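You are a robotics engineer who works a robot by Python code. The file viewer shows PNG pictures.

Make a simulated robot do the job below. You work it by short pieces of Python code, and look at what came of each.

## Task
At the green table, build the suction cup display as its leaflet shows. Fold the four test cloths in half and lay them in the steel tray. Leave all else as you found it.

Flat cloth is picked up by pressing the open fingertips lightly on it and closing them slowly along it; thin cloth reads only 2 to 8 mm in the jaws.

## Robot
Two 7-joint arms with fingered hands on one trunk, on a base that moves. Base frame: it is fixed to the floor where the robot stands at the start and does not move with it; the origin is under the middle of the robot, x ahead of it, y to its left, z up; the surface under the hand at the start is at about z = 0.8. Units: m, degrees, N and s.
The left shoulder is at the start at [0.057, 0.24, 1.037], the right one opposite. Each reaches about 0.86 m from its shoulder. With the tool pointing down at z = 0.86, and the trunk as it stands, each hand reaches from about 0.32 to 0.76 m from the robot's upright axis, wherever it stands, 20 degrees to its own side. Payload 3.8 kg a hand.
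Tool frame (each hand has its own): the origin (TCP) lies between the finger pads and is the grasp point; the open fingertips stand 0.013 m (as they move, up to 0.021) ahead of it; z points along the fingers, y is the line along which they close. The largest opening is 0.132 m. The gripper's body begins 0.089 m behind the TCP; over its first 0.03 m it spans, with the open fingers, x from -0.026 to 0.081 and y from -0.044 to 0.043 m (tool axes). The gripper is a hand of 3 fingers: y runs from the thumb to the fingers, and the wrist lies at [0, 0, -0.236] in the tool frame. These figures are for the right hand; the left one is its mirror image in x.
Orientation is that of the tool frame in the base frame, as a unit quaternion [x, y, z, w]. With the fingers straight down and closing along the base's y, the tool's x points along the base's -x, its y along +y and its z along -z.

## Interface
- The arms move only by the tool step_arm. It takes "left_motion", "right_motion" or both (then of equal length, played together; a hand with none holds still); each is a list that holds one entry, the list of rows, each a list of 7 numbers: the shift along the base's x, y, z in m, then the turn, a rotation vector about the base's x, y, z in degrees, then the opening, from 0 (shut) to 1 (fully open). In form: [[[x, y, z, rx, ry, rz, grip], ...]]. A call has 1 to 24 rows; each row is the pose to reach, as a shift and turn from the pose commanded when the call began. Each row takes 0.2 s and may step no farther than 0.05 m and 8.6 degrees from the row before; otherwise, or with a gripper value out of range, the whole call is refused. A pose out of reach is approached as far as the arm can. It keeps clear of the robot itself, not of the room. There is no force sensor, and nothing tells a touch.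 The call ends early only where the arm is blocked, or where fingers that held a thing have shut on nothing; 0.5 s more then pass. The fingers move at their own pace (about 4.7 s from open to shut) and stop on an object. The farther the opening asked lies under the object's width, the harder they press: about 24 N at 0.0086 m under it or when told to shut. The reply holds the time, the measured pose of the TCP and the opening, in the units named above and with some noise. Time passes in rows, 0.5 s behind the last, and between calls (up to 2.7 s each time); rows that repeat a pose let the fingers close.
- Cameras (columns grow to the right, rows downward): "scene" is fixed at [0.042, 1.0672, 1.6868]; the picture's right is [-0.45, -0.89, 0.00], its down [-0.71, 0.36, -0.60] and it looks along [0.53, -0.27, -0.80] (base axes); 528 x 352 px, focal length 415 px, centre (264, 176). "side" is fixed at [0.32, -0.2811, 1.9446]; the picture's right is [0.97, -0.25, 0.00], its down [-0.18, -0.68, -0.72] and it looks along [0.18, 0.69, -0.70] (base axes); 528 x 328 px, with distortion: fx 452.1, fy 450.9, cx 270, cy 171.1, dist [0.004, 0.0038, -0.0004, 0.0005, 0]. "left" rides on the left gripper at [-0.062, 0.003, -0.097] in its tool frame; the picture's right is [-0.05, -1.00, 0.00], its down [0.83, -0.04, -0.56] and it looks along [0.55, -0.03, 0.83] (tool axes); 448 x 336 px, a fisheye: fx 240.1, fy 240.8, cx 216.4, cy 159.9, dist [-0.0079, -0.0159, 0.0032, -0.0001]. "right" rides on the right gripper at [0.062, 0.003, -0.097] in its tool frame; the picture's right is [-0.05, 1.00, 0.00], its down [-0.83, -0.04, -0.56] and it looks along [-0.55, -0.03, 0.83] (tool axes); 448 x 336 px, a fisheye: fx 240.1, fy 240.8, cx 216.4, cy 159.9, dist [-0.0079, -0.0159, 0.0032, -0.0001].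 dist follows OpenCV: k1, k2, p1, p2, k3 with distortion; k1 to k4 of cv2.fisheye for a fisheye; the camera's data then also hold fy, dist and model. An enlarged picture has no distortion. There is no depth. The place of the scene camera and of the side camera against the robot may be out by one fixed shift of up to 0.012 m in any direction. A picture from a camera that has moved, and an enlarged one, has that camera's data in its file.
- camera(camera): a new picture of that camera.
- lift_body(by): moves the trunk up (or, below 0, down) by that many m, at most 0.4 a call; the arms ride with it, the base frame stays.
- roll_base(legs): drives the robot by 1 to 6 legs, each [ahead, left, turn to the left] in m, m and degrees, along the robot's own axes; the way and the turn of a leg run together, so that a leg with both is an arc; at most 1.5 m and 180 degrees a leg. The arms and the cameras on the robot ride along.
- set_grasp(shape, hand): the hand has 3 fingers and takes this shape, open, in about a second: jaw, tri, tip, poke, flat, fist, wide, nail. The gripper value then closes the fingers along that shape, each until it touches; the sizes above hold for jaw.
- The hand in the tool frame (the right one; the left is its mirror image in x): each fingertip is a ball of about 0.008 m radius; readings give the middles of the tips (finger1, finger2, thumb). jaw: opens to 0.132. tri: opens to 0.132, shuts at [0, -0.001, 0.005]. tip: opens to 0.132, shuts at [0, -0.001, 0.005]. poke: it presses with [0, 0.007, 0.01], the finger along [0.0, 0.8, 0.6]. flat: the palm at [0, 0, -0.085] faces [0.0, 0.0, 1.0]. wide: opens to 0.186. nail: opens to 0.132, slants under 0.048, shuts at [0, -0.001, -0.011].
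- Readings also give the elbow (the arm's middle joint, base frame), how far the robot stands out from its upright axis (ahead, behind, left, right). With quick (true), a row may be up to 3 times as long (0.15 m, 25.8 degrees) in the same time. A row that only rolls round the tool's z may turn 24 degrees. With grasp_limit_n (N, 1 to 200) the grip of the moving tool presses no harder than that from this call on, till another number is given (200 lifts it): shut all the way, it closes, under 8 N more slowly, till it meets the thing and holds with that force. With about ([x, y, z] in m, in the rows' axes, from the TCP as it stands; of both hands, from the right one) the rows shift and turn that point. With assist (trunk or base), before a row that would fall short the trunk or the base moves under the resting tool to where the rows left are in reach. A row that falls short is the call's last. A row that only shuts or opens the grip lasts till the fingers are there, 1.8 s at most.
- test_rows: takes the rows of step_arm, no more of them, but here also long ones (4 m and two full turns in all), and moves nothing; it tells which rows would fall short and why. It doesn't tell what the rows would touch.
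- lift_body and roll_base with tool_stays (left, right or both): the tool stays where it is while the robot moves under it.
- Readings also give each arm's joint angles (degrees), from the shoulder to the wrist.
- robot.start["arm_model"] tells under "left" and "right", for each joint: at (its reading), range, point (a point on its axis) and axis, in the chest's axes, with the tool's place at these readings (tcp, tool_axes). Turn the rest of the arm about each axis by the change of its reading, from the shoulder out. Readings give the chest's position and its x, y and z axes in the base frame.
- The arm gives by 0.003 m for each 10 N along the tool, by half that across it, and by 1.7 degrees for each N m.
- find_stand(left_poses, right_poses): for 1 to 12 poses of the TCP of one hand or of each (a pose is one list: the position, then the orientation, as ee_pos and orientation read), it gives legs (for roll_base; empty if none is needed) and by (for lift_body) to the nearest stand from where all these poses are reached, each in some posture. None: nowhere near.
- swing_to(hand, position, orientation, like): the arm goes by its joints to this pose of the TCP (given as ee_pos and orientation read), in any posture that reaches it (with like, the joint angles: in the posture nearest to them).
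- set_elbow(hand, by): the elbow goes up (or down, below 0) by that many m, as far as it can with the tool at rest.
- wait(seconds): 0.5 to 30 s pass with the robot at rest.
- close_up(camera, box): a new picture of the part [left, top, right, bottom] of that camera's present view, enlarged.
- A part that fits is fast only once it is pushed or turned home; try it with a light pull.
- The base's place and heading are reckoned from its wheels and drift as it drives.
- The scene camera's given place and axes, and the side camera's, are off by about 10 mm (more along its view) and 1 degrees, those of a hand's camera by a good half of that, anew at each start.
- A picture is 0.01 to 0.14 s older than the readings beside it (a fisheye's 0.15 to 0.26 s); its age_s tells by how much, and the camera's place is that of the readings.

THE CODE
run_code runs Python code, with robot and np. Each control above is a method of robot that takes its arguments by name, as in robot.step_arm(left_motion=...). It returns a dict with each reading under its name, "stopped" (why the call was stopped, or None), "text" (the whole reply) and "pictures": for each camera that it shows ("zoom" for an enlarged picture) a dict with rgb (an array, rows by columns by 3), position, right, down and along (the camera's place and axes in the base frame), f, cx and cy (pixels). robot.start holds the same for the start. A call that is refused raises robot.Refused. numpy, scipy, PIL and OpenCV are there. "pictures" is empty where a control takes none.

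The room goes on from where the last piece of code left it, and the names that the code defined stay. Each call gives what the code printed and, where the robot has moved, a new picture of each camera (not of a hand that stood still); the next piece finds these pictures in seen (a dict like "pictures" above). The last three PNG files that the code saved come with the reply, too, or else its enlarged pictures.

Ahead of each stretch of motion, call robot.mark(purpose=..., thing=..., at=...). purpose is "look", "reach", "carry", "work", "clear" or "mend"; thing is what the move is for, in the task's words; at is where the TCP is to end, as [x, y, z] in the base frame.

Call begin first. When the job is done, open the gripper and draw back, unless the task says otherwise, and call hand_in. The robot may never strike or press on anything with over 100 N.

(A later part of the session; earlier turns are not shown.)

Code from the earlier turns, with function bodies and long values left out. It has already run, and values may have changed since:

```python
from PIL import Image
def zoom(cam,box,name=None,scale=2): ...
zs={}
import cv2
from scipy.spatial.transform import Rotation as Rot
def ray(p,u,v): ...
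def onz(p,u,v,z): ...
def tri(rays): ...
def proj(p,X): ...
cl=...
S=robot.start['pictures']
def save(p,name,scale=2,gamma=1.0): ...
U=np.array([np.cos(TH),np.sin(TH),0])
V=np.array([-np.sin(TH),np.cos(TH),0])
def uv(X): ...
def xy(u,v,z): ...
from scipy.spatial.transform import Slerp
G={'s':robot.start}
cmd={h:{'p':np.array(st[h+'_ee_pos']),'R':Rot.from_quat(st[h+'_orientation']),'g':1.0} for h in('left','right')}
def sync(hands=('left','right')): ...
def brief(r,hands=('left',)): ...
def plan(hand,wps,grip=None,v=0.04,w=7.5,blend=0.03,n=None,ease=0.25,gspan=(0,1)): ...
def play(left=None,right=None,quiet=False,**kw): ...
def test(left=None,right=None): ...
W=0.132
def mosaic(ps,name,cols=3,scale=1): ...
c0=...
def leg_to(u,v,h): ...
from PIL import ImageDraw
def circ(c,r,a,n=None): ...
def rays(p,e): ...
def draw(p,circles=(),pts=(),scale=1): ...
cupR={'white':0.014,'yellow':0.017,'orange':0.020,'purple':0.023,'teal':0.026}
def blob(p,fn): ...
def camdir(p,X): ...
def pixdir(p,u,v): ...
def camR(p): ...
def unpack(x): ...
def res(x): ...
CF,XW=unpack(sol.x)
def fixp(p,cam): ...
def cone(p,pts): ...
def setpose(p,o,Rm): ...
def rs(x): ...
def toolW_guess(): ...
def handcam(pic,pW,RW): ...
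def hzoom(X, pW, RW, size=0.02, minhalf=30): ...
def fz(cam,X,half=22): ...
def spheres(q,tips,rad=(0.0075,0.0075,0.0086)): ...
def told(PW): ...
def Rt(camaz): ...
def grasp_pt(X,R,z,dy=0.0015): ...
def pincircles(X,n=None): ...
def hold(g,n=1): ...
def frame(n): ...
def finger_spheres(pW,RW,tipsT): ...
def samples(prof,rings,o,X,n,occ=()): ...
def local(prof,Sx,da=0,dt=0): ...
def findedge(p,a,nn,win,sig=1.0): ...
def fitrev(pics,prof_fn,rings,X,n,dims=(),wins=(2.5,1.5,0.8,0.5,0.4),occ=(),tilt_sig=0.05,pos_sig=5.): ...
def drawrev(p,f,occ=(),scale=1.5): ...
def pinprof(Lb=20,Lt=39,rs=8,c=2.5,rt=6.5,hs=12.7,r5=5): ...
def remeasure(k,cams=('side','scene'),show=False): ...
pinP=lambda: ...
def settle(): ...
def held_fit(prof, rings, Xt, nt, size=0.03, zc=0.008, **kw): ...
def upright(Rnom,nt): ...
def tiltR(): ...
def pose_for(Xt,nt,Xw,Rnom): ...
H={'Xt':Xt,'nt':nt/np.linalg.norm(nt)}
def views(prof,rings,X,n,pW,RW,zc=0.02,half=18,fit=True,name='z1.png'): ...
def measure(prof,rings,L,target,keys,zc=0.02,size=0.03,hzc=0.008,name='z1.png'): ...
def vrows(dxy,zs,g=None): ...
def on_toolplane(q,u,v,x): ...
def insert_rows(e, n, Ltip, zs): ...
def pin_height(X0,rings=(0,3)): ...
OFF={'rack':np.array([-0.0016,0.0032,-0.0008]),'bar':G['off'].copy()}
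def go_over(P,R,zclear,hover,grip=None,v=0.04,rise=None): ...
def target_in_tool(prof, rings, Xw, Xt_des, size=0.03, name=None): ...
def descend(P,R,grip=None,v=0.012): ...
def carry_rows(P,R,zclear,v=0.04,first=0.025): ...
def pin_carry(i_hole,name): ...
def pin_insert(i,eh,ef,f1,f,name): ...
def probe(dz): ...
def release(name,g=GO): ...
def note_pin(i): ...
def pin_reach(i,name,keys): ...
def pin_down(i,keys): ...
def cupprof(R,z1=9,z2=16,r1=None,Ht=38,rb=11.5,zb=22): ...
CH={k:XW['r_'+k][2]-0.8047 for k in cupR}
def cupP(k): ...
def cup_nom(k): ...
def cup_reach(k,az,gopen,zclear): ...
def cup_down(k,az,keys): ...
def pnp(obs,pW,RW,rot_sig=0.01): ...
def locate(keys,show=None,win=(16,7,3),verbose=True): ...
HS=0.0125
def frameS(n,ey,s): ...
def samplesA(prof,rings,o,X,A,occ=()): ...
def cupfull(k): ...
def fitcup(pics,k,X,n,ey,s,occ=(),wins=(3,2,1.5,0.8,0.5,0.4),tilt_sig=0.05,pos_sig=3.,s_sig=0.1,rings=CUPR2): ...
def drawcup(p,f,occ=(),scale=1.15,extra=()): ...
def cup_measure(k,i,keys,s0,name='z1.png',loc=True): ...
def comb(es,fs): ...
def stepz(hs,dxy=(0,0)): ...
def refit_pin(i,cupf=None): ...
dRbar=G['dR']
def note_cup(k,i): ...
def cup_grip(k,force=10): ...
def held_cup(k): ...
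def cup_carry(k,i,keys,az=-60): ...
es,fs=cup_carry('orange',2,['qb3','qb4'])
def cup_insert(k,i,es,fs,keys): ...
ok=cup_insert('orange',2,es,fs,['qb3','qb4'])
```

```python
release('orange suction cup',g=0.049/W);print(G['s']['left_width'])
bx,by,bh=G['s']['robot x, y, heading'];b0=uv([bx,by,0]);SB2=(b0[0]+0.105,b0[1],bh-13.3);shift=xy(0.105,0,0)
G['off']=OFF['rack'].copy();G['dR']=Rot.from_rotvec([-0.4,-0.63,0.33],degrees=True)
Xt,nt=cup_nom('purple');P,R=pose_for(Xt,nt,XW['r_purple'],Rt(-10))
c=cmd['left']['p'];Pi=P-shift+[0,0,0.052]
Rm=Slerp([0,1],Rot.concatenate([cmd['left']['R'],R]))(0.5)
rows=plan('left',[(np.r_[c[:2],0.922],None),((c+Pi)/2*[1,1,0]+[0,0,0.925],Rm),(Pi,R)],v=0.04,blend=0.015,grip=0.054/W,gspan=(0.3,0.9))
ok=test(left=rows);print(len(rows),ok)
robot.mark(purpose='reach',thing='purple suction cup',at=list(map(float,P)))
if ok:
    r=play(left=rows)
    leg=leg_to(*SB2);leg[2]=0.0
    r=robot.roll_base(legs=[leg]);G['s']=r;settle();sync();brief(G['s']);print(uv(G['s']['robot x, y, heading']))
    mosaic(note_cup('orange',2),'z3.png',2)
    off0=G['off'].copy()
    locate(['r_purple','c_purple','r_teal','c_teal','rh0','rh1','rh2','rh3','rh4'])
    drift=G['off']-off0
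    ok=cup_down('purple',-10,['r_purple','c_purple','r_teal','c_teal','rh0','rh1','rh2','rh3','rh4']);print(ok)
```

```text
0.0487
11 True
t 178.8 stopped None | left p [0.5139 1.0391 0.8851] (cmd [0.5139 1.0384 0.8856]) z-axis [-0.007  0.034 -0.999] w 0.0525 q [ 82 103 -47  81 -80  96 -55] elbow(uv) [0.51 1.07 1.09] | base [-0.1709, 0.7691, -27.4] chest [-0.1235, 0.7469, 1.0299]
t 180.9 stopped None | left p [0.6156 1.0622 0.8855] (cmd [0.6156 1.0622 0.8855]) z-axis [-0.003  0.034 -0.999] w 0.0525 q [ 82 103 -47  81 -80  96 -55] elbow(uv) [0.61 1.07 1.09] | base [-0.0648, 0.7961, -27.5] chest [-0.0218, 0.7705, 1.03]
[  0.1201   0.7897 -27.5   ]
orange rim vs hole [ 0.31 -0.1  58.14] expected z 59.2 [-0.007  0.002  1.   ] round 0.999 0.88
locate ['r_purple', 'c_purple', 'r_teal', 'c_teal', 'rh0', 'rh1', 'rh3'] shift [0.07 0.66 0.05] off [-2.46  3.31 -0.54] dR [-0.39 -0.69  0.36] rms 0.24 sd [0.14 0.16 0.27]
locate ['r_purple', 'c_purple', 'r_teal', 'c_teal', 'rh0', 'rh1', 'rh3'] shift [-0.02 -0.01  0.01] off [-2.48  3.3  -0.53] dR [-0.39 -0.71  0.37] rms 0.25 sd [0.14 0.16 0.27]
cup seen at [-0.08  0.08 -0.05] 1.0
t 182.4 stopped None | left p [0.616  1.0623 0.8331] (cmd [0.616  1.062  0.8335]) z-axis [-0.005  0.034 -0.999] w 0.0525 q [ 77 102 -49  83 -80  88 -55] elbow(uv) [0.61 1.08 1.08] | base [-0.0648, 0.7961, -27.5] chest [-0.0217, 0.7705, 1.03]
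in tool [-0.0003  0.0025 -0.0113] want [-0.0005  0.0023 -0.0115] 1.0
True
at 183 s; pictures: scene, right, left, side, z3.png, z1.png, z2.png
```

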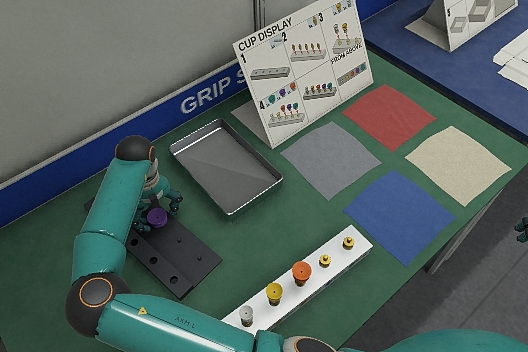

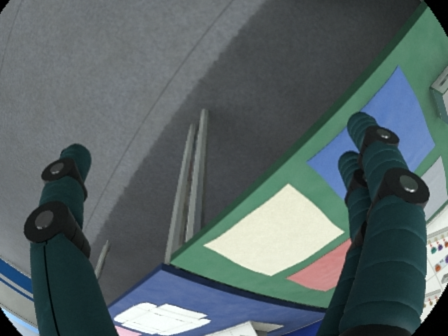

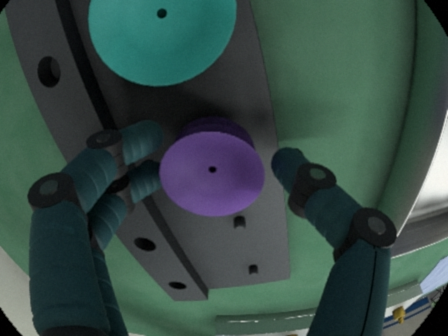

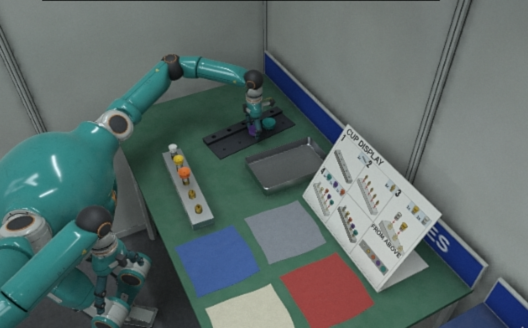

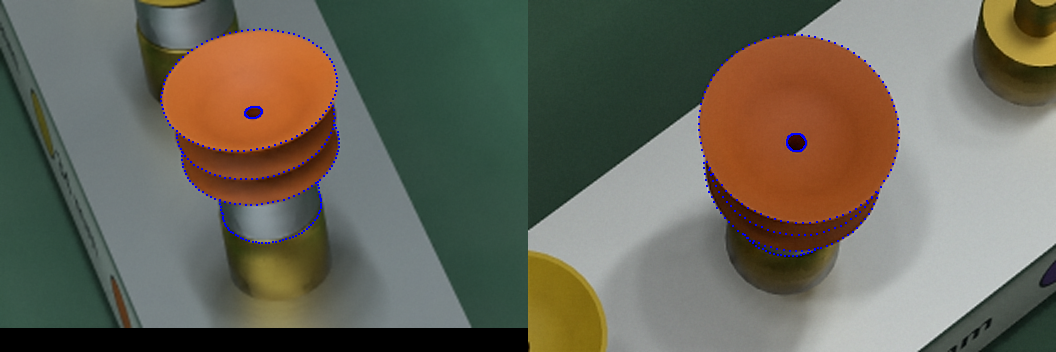

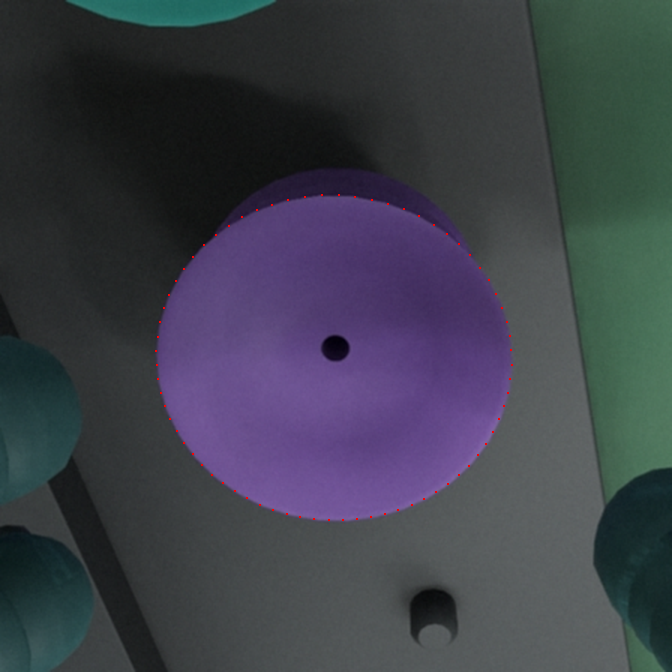

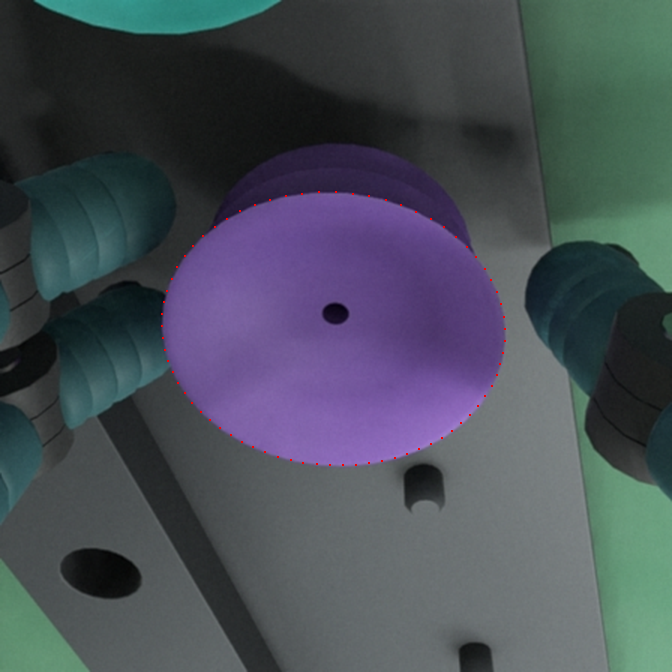

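```python
OFF['bar']=OFF['bar']+np.array([-0.0006,0.0003,0])
if cup_grip('purple',3): es,fs=cup_carry('purple',3,['qb4'],az=-65)
```

```text
grip 0.0365 [[-0.0117, 0.0261, 0.0056], [0.012, 0.0266, 0.0044], [-0.0006, -0.0267, 0.0044]]
held [-0.0001  0.0018 -0.0116] [-0.011   0.0195 -0.9997] squash 0.97 0.98
held [-0.0003  0.0015 -0.0115] [-0.0296  0.0197 -0.9994] squash 0.94 0.97
16 True
t 188.8 stopped None | left p [0.3351 0.7761 0.902 ] (cmd [0.3351 0.7759 0.9018]) z-axis [ 0.024 -0.005 -1.   ] w 0.0351 q [107  73 -47 135 -72 103 -25] elbow(uv) [0.67 0.92 1.06] | base [-0.0648, 0.7961, -27.5] chest [-0.0217, 0.7706, 1.0296]
locate ['qb4'] shift [ 0.17 -0.47 -0.51] off [-3.57  0.64 -1.33] dR [-0.35 -0.5   0.29] rms 0.03 sd [0.39 0.3  1.07]
in tool [-0.0002  0.0016 -0.0116] [-0.0263  0.0185 -0.9995] squash 0.927
hand  base-pin top [ 0.52 -0.15 18.43] [-0.002  0.002  1.   ] 0.94 249
fixed base-pin top [ 0.67  0.26 19.05] [0.012 0.003 1.   ] 0.9 535
all   base-pin top [ 0.66  0.04 19.03] [0.011 0.007 1.   ] 0.71 755
at 189 s; pictures: scene, left, side, z2.png, z1.png
```

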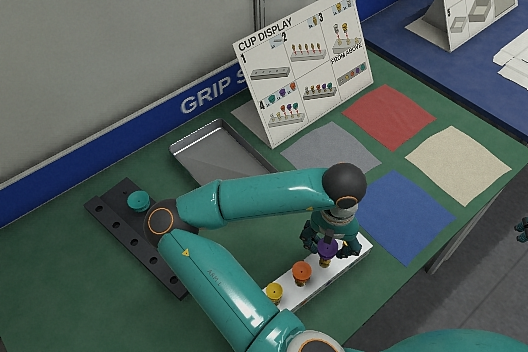

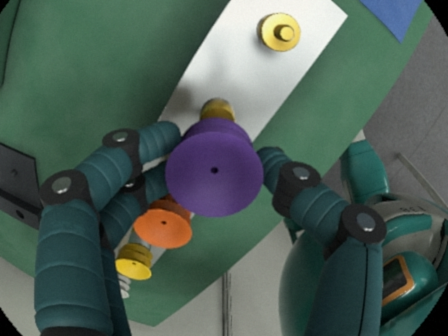

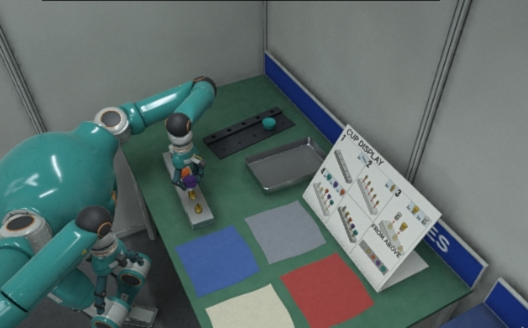

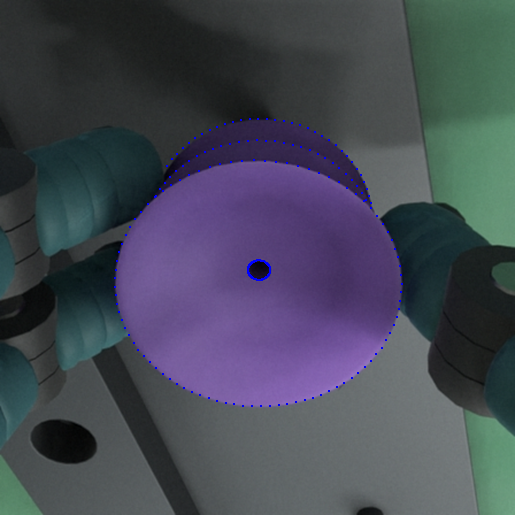

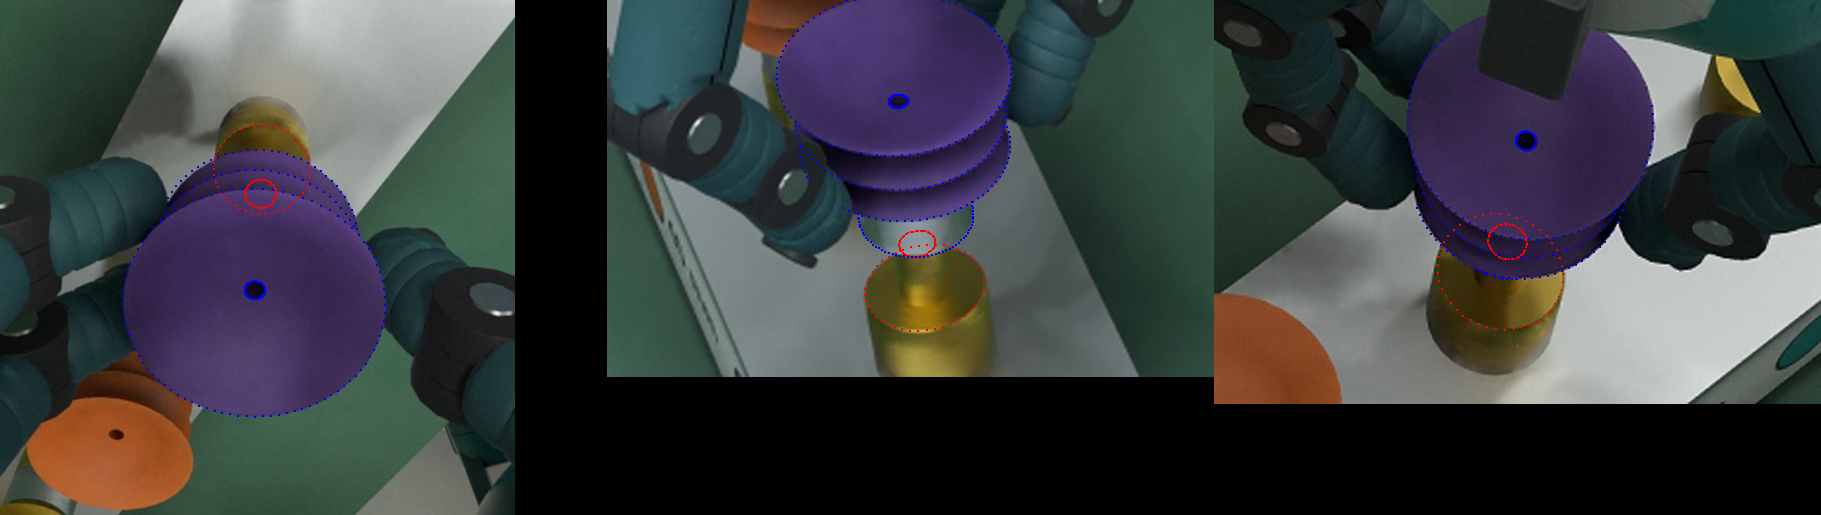

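```python
ok=cup_insert('purple',3,es,fs,['qb4']);print(ok)
if ok:
    release('purple suction cup',g=0.055/W);print(G['s']['left_width'])
    G['dR']=Rot.from_rotvec([-0.35,-0.6,0.33],degrees=True)
    if cup_reach('teal',-60,0.060,0.922):
        mosaic(note_cup('purple',3),'z3.png',2)
        ok=cup_down('teal',-60,['r_teal','c_teal','rh0','rh1','rh2','rh3','rh4']);print(ok)
```

```text
held [-0.0002  0.0016 -0.0115] [-0.0274  0.0195 -0.9994] squash 0.93 0.97
t 191.9 stopped None | left p [0.3347 0.7758 0.8808] (cmd [0.3343 0.7758 0.8801]) z-axis [ 0.028  0.002 -1.   ] w 0.0351 q [104  72 -48 137 -76 102 -24] elbow(uv) [0.67 0.92 1.05] | base [-0.0648, 0.7961, -27.5] chest [-0.0218, 0.7705, 1.0296]
locate ['qb4'] shift [ 0.09  0.42 -0.19] off [-3.47  1.07 -1.53] dR [-0.35 -0.5   0.29] rms 0.01 sd [0.35 0.25 0.93]
in tool [-0.0001  0.0016 -0.0131] [-0.0234  0.0081 -0.9997] squash 0.928
hand  base-pin top [ 0.28  0.33 -1.69] [-0.016 -0.009  1.   ] 0.94 249
fixed base-pin top [ 0.09  0.39 -1.06] [ 0.001 -0.005  1.   ] 0.9 520
all   base-pin top [ 0.15  0.24 -1.1 ] [-0.002 -0.005  1.   ] 0.74 759
True
0.0545
19 True
t 197.8 stopped None | left p [0.6801 1.0892 0.8756] (cmd [0.6798 1.0883 0.8759]) z-axis [ 0.018  0.016 -1.   ] w 0.0597 q [  88   92  -47   59  -90   99 -119] elbow(uv) [0.64 1.03 1.06] | base [-0.0648, 0.7961, -27.5] chest [-0.0217, 0.7702, 1.0311]
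purple rim vs hole [ 0.42  0.77 58.9 ] expected z 59.9 [-0.002 -0.004  1.   ] round 0.999 0.9
locate ['r_teal', 'c_teal', 'rh1', 'rh2', 'rh3'] shift [-0.13  0.67 -0.12] off [-2.61  3.97 -0.64] dR [-0.43 -0.67  0.38] rms 0.22 sd [0.19 0.22 0.45]
cup seen at [-0.04 -0.02 -0.09] 1.0
t 199.7 stopped None | left p [0.6798 1.0875 0.8331] (cmd [0.6799 1.0876 0.834 ]) z-axis [ 0.015  0.015 -1.   ] w 0.0597 q [  82   91  -47   61  -88   93 -118] elbow(uv) [0.64 1.03 1.05] | base [-0.0648, 0.7961, -27.5] chest [-0.0218, 0.7702, 1.0311]
in tool [-0.0003  0.0019 -0.0121] want [-0.0005  0.0022 -0.012 ] 1.0
True
at 200 s; pictures: scene, left, side, z3.png, z1.png, z2.png
```

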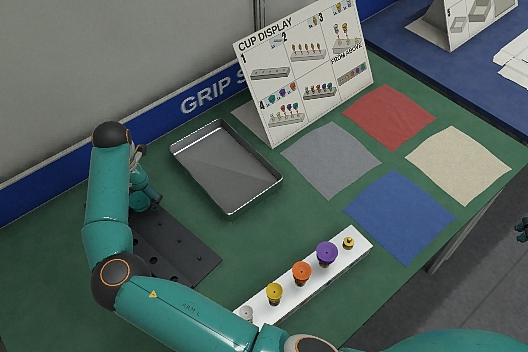

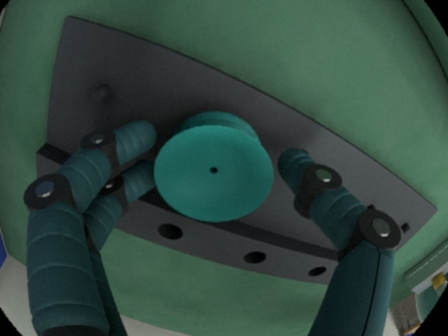

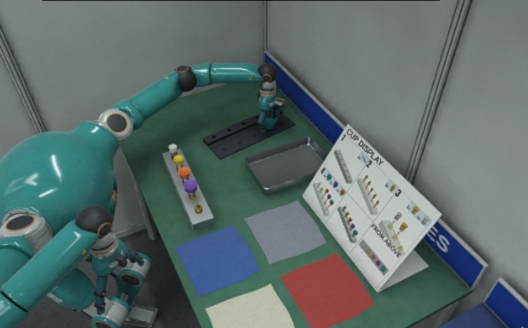

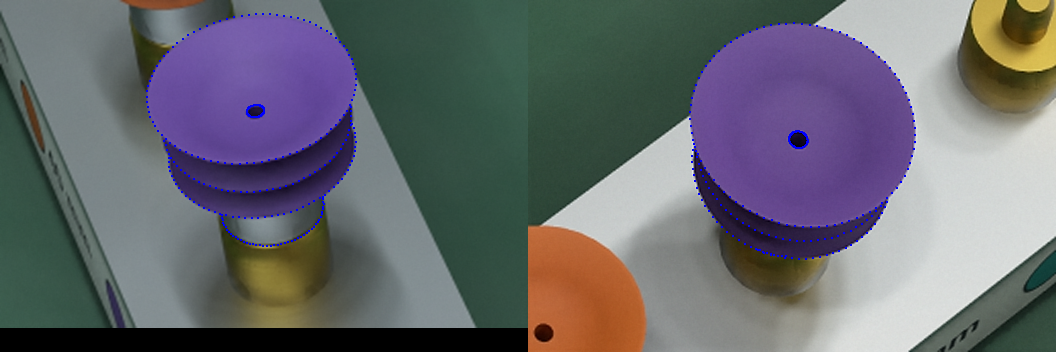

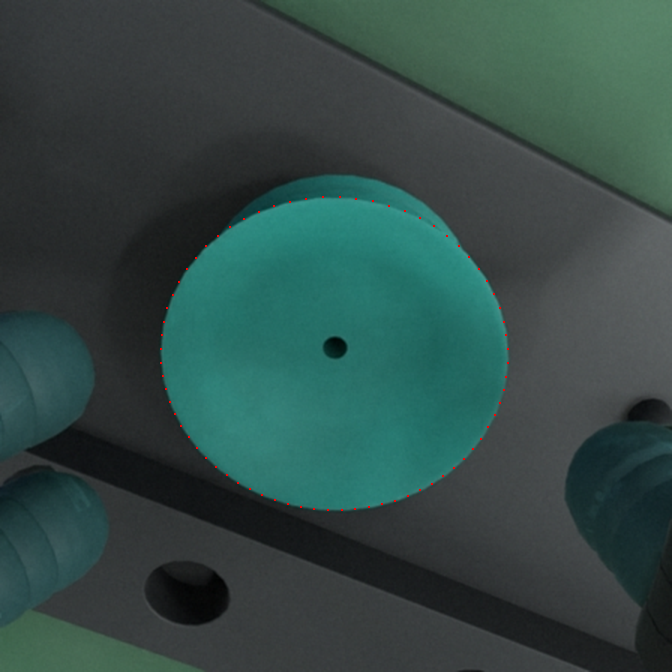

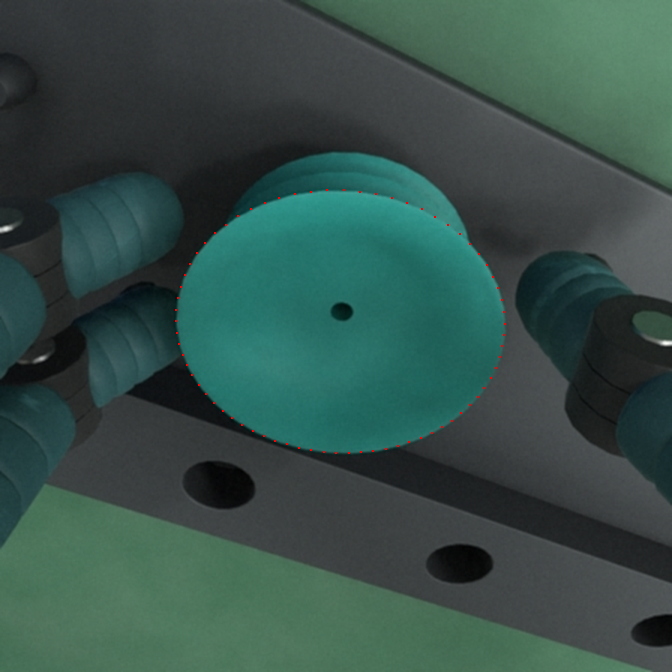

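```python
def cup_carry2(k,i,keys,az):
    robot.mark(purpose='carry',thing=k+' suction cup',at=list(map(float,told(XW['qb%d'%i]+[0,0,0.028]))))
    play(left=vrows([0,0],[0.004,0.011,0.02]),quiet=True)
    if not held_cup(k): return None,None
    G['off']=OFF['bar'].copy();G['dR']=dRbar
    P,R=pose_for(H['Xt'],H['nt'],XW['qb%d'%i]+[0,0,HS+0.006+CH[k]],Rt(az))
    c=cmd['left']['p'];Rm=Slerp([0,1],Rot.concatenate([cmd['left']['R'],R]))(0.7)
    rows=plan('left',[(np.r_[c[:2],0.898],None),((0.3*c+0.7*P)*[1,1,0]+[0,0,0.925]-0.03*V,Rm),(np.r_[P[:2],0.917],R),(P,R)],v=0.04,blend=0.02,ease=0.22)
    ok=len(rows)<=24 and test(left=rows);print(len(rows),ok)
    if not ok: return None,None
    r=play(left=rows);settle()
    return cup_measure(k,i,keys,H['s'])
if cup_grip('teal',3): es,fs=cup_carry2('teal',4,['c_purple'],-72)
```

```text
grip 0.0426 [[-0.0112, 0.0294, 0.0044], [0.0123, 0.0292, 0.0057], [-0.0002, -0.03, 0.0041]]
held [-0.0003  0.0012 -0.0117] [-0.0223  0.0217 -0.9995] squash 0.98 0.96
held [-0.0002  0.0007 -0.0121] [-0.0164  0.009  -0.9998] squash 0.95 0.95
18 True
t 206.4 stopped None | left p [0.3482 0.7069 0.902 ] (cmd [0.3478 0.7072 0.9025]) z-axis [ 0.008 -0.002 -1.   ] w 0.0429 q [113  62 -56 123 -77 102 -33] elbow(uv) [0.66 0.85 1.07] | base [-0.0648, 0.7961, -27.5] chest [-0.0218, 0.7702, 1.0313]
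locate [] shift [0. 0. 0.] off [-3.57  0.64 -1.33] dR [-0.35 -0.5   0.29] rms 0.00 sd [3. 3. 3.]
in tool [-0.0001  0.0009 -0.0122] [-0.0144  0.0056 -0.9999] squash 0.943
hand  base-pin top [ 0.84  0.02 18.38] [-0.004 -0.001  1.   ] 0.93 241
fixed base-pin top [ 1.04  0.44 19.29] [0.014 0.005 1.   ] 0.87 519
all   base-pin top [ 1.19  0.3  19.25] [0.01  0.008 1.   ] 0.69 715
at 207 s; pictures: scene, left, side, z2.png, z1.png
```

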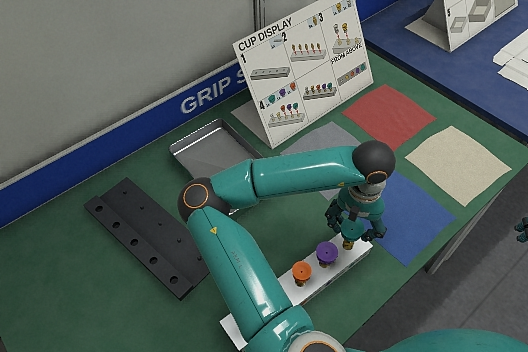

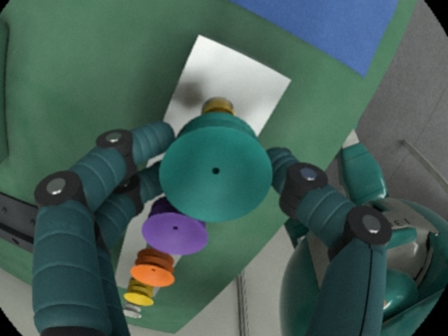

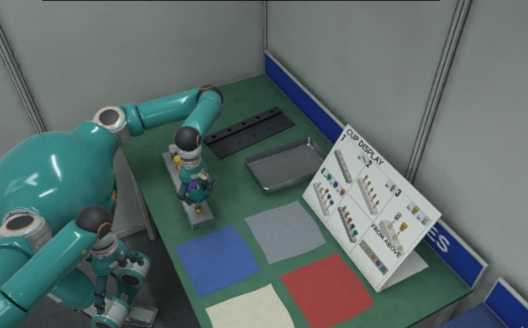

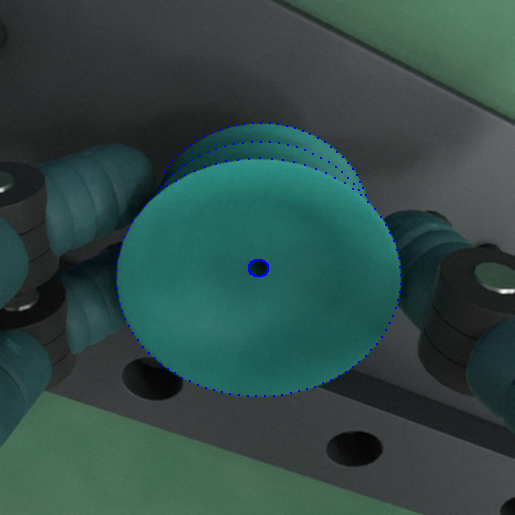

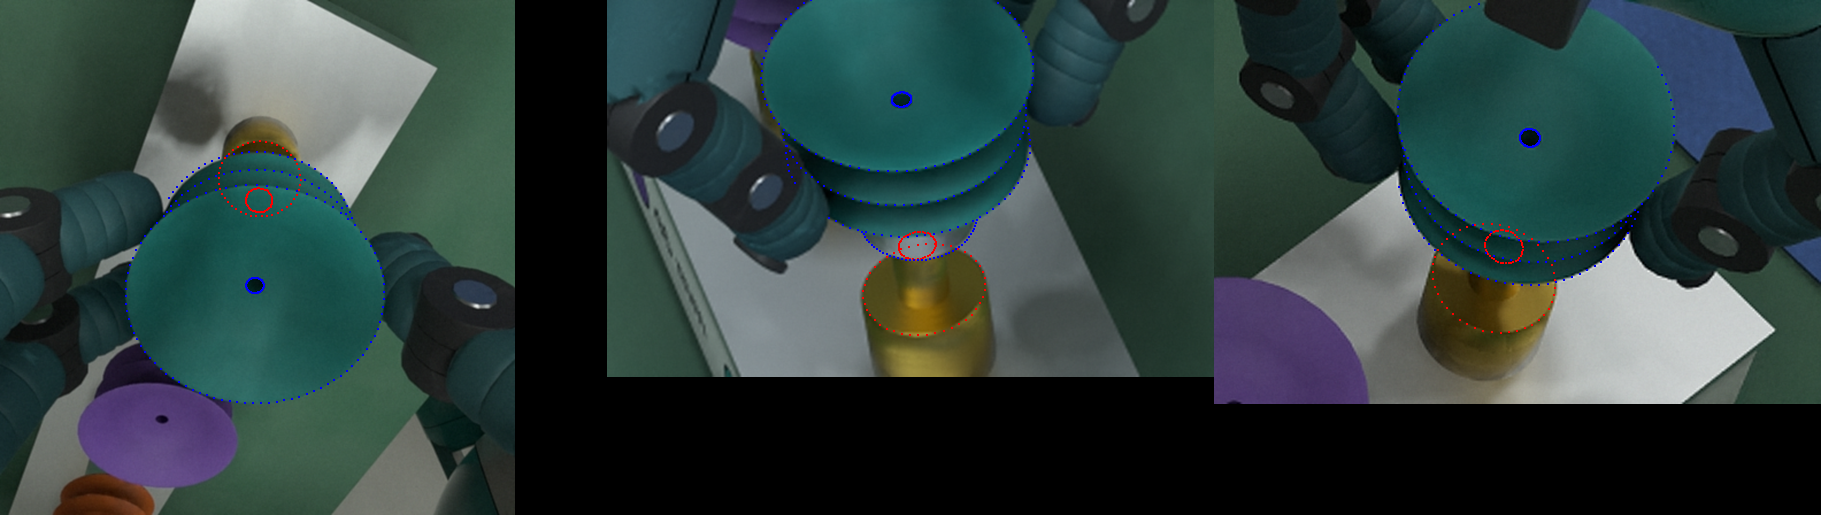

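```python
ok=cup_insert('teal',4,es,fs,[]);print(ok)
if ok:
    release('teal suction cup',g=0.062/W);print(G['s']['left_width'])
zs2={}
zs2['sc']=fixp(zoom('scene',[265,70,528,275]),'sc');zs2['si']=fixp(zoom('side',[165,185,395,328]),'si')
save(zs2['sc'],'z2.png',2);save(zs2['si'],'z3.png',2)
```

```text
held [ 0.      0.0009 -0.012 ] [-0.0166  0.0056 -0.9998] squash 0.94 0.93
t 209.4 stopped None | left p [0.3469 0.7067 0.8814] (cmd [0.3466 0.7068 0.8807]) z-axis [ 0.011  0.003 -1.   ] w 0.0429 q [111  61 -57 124 -80 101 -32] elbow(uv) [0.66 0.85 1.06] | base [-0.0648, 0.7961, -27.5] chest [-0.0219, 0.7702, 1.0314]
locate [] shift [0. 0. 0.] off [-3.57  0.64 -1.33] dR [-0.35 -0.5   0.29] rms 0.00 sd [3. 3. 3.]
in tool [-0.      0.0007 -0.0132] [-0.013  -0.0084 -0.9999] squash 0.945
hand  base-pin top [-0.25  0.09 -1.82] [-0.021 -0.014  1.   ] 0.93 243
fixed base-pin top [ 0.28  0.44 -0.96] [-0.005 -0.01   1.   ] 0.84 510
all   base-pin top [ 0.22  0.28 -0.96] [-0.005 -0.008  1.   ] 0.66 710
True
0.0615
at 211 s; pictures: scene, left, side, z1.png, z2.png, z3.png
```

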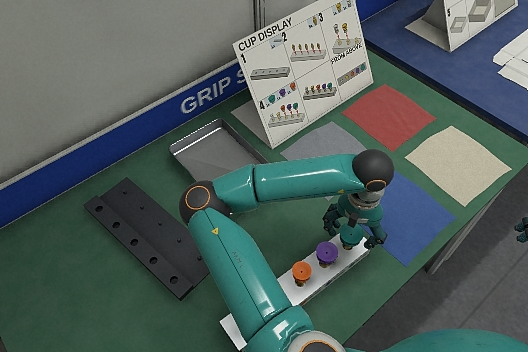

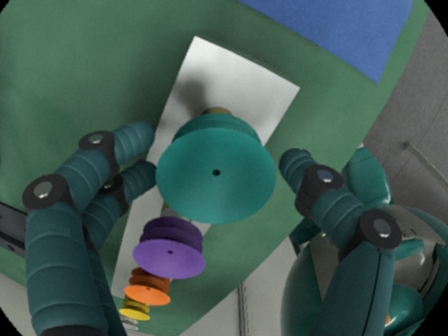

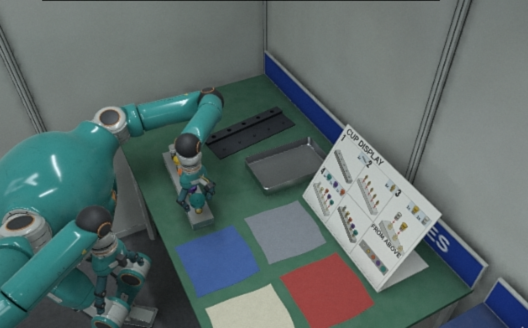

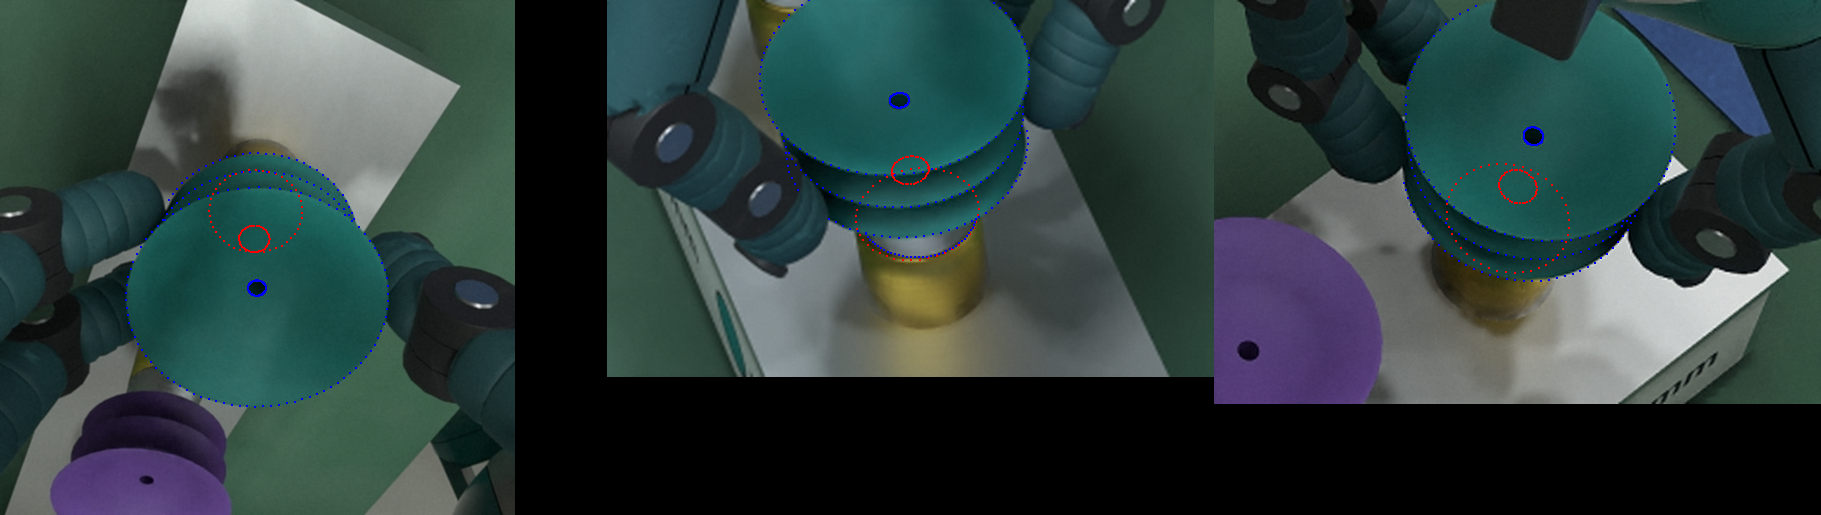

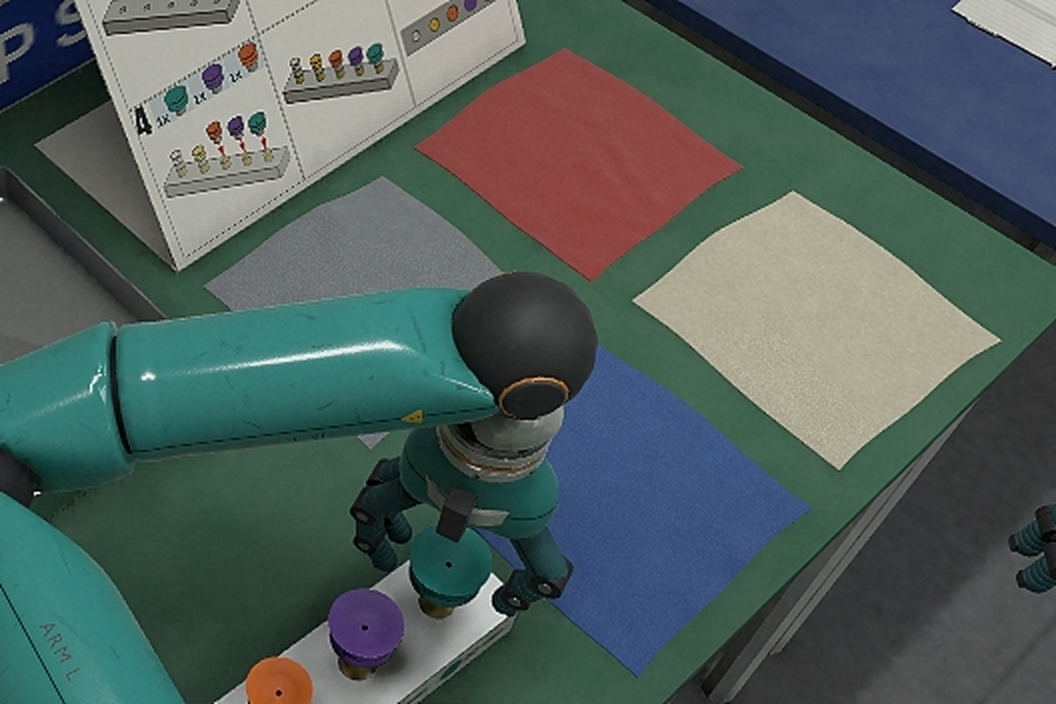

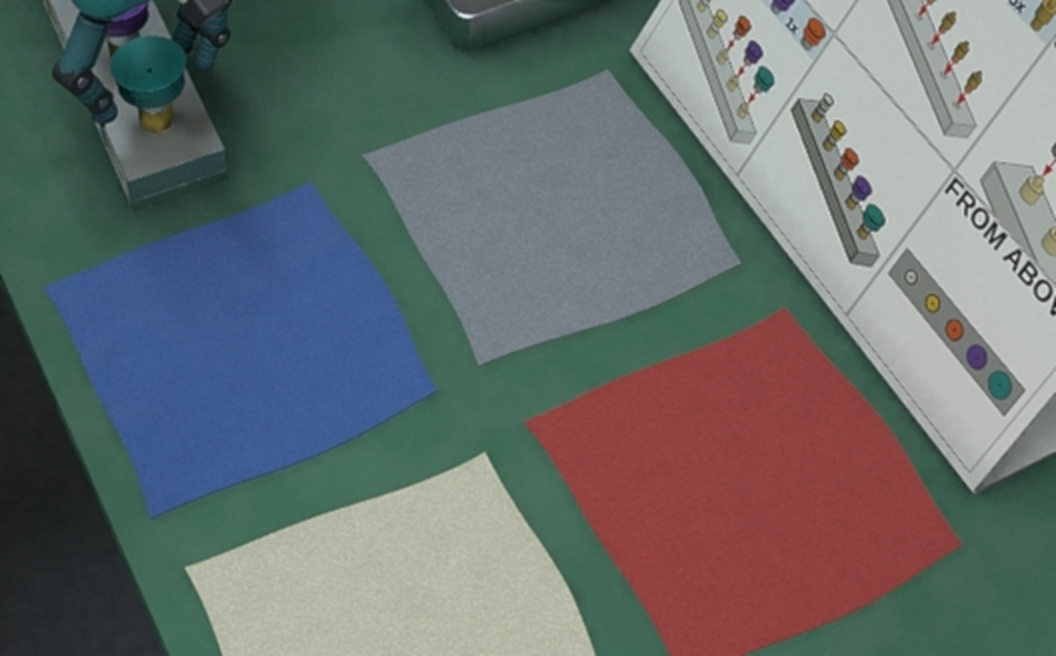

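```python
def topview(p,u0,u1,v0,v1,z=0.802,res=0.001):
    # picture with u (depth) up and v (left) to the left
    us=np.arange(u1,u0,-res);vs=np.arange(v1,v0,-res);UU,VV=np.meshgrid(us,vs,indexing='ij')
    X=UU.reshape(-1,1)*U+VV.reshape(-1,1)*V+np.array([0,0,z]);m=proj(p,X).reshape(len(us),len(vs),2).astype(np.float32)-0.5
    behind=((X-p['position'])@p['along']<=0.01).reshape(len(us),len(vs));m[behind]=-1
    return cv2.remap(p['rgb'],m[...,0],m[...,1],cv2.INTER_CUBIC)
def grid(img,u0,u1,v0,v1,res=0.001,step=0.05,pts=()):
    im=Image.fromarray(img);d=ImageDraw.Draw(im)
    for u in np.arange(np.ceil(u0/step)*step,u1,step):
        y=(u1-u)/res;d.line([0,y,8,y],fill=(255,255,0));d.text((10,y-5),'%.2f'%u,fill=(255,255,0))
        for v in np.arange(np.ceil(v0/step)*step,v1,step): x=(v1-v)/res;d.ellipse([x-1,y-1,x+1,y+1],fill=(255,255,0))
    for v in np.arange(np.ceil(v0/step)*step,v1,step):
        x=(v1-v)/res;d.line([x,0,x,8],fill=(255,255,0));d.text((x-10,10),'%.2f'%v,fill=(255,255,0))
    for u,v in pts: x=(v1-v)/res;y=(u1-u)/res;d.line([x-5,y,x+5,y],fill=(255,0,255));d.line([x,y-5,x,y+5],fill=(255,0,255))
    return np.array(im)
scf=fixp(zs['sc_cl'],'sc');sif=fixp(zs['side_cl'],'si')
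CL={}
for k,v in cl.items():
    CL[k]=np.array([uv(onz(scf,(a[0]+.5)/2,(a[1]+.5)/2,0.802))[:2] for a,b in v]);print(k,CL[k].round(3).tolist(),'centre',CL[k].mean(0).round(3))
st_=fixp(zs['sc_tray'],'sc');si_=fixp(zs['side_tray'],'si')
for a,b in [((521,637),(183,297)),((851,412),(343,530)),((155,235),(672,130))]:
    print('tray',uv(tri([ray(st_,a[0]/2,a[1]/2),ray(si_,b[0]/2,b[1]/2)])[0]))
Ssc=fixp(S['scene'],'sc');Ssi=fixp(S['side'],'si')
print('leaflet', uv(tri([ray(Ssc,234,43),ray(Ssi,348,124)])[0]), uv(tri([ray(Ssc,273,148),ray(Ssi,303,196)])[0]),uv(tri([ray(Ssc,373,83),ray(Ssi,378,292)])[0]))
box=(0.33,1.1,-0.03,1.05)
save(grid(topview(Ssc,*box),*box),'z1.png',1)
box2=(0.70,1.05,0.52,0.82)
save(grid(topview(st_,*box2,z=0.839,res=0.0005),*box2,res=0.0005),'z2.png',1)
```

```text
grey [[0.82, 0.525], [0.811, 0.331], [0.614, 0.343], [0.624, 0.538]] centre [0.717 0.434]
blue [[0.58, 0.534], [0.58, 0.337], [0.384, 0.338], [0.383, 0.534]] centre [0.481 0.436]
red [[0.817, 0.285], [0.813, 0.088], [0.616, 0.093], [0.619, 0.289]] centre [0.716 0.189]
cream [[0.586, 0.28], [0.573, 0.085], [0.375, 0.099], [0.389, 0.294]] centre [0.481 0.189]
tray [0.7389 0.7637 0.8384]
tray [0.7353 0.5943 0.8385]
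tray [1.0062 0.7598 0.8393]
leaflet [0.9924 0.529  1.0674] [0.845  0.5308 0.8066] [0.8429 0.1136 0.803 ]
at 211 s; pictures: z1.png, z2.png
```

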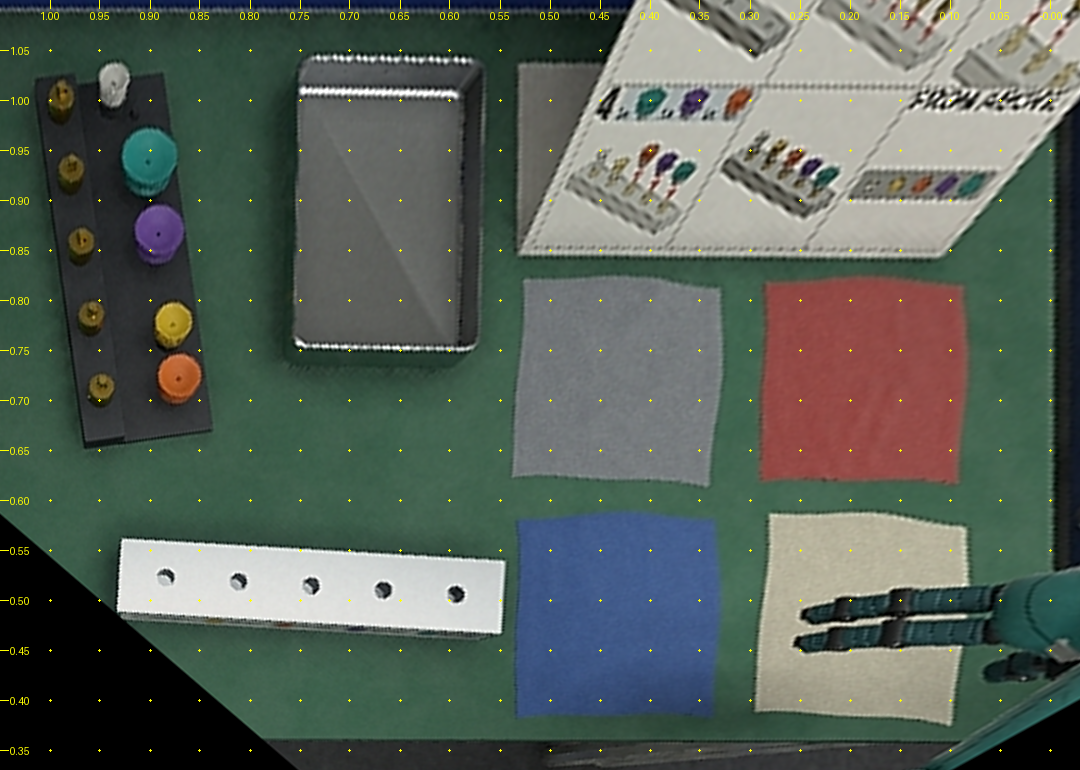

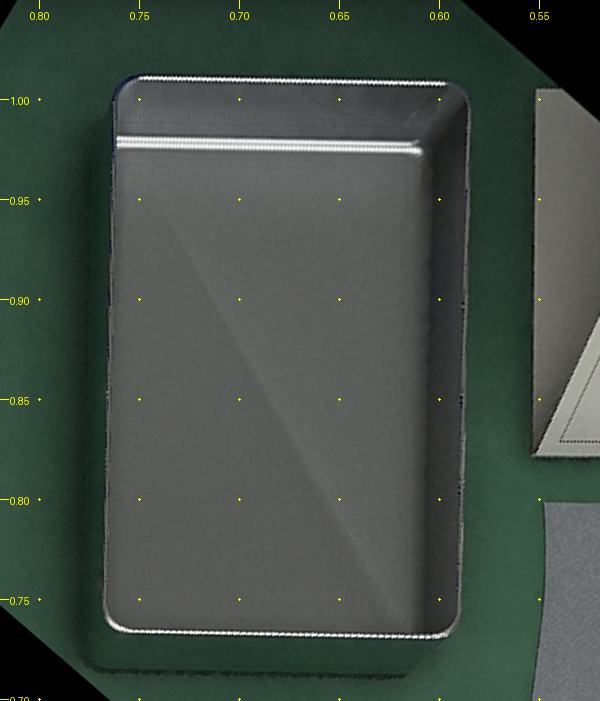

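```python
def planeview(p,o,e1,e2,a0,a1,b0,b1,res=0.002):
    A=np.arange(a0,a1,res);B=np.arange(b1,b0,-res);BB,AA=np.meshgrid(B,A,indexing='ij')
    X=o+AA.reshape(-1,1)*e1+BB.reshape(-1,1)*e2;m=proj(p,X).reshape(len(B),len(A),2).astype(np.float32)-0.5
    m[((X-p['position'])@p['along']<=0.01).reshape(len(B),len(A))]=-1
    im=Image.fromarray(cv2.remap(p['rgb'],m[...,0],m[...,1],cv2.INTER_CUBIC));d=ImageDraw.Draw(im)
    for a in np.arange(np.ceil(a0*10)/10,a1,0.1): x=(a-a0)/res;d.line([x,0,x,im.height],fill=(255,255,0));d.text((x+2,2),'%.1f'%a,fill=(255,255,0))
    for b in np.arange(np.ceil(b0*10)/10,b1,0.1): y=(b1-b)/res;d.line([0,y,im.width,y],fill=(255,255,0));d.text((2,y),'%.1f'%b,fill=(255,255,0))
    return np.array(im)
ims=[]
for pic in(S['left'],c0['left']):
    # plane through the robot's axis, square to the view
    o=np.array([0,0,0.]);d=pic['position'][:2]/np.linalg.norm(pic['position'][:2]);e1=np.array([d[1],-d[0],0]);print(np.degrees(np.arctan2(e1[1],e1[0])))
    ims.append(planeview(pic,o,e1,np.array([0,0,1.]),-0.4,0.4,0.2,1.3))
bx,by,bh=G['s']['robot x, y, heading'];o=np.array([bx,by,0]);pic=fixp(robot.camera(camera='side')['pictures']['side'],'si')
d=pic['position']-o;d=d[:2]/np.linalg.norm(d[:2]);e1=np.array([-d[1],d[0],0]);print(np.degrees(np.arctan2(e1[1],e1[0]))-bh, np.degrees(np.arctan2(e1[1],e1[0]))-13.3)
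ims.append(planeview(pic,o,e1,np.array([0,0,1.]),-0.4,0.4,0.2,1.3))
mosaic(ims,'z1.png',3,1.2)
```

```text
-43.104227904406166
-40.09857098660624
47.27015676238173 6.470156762381727
at 211 s; pictures: z1.png
```

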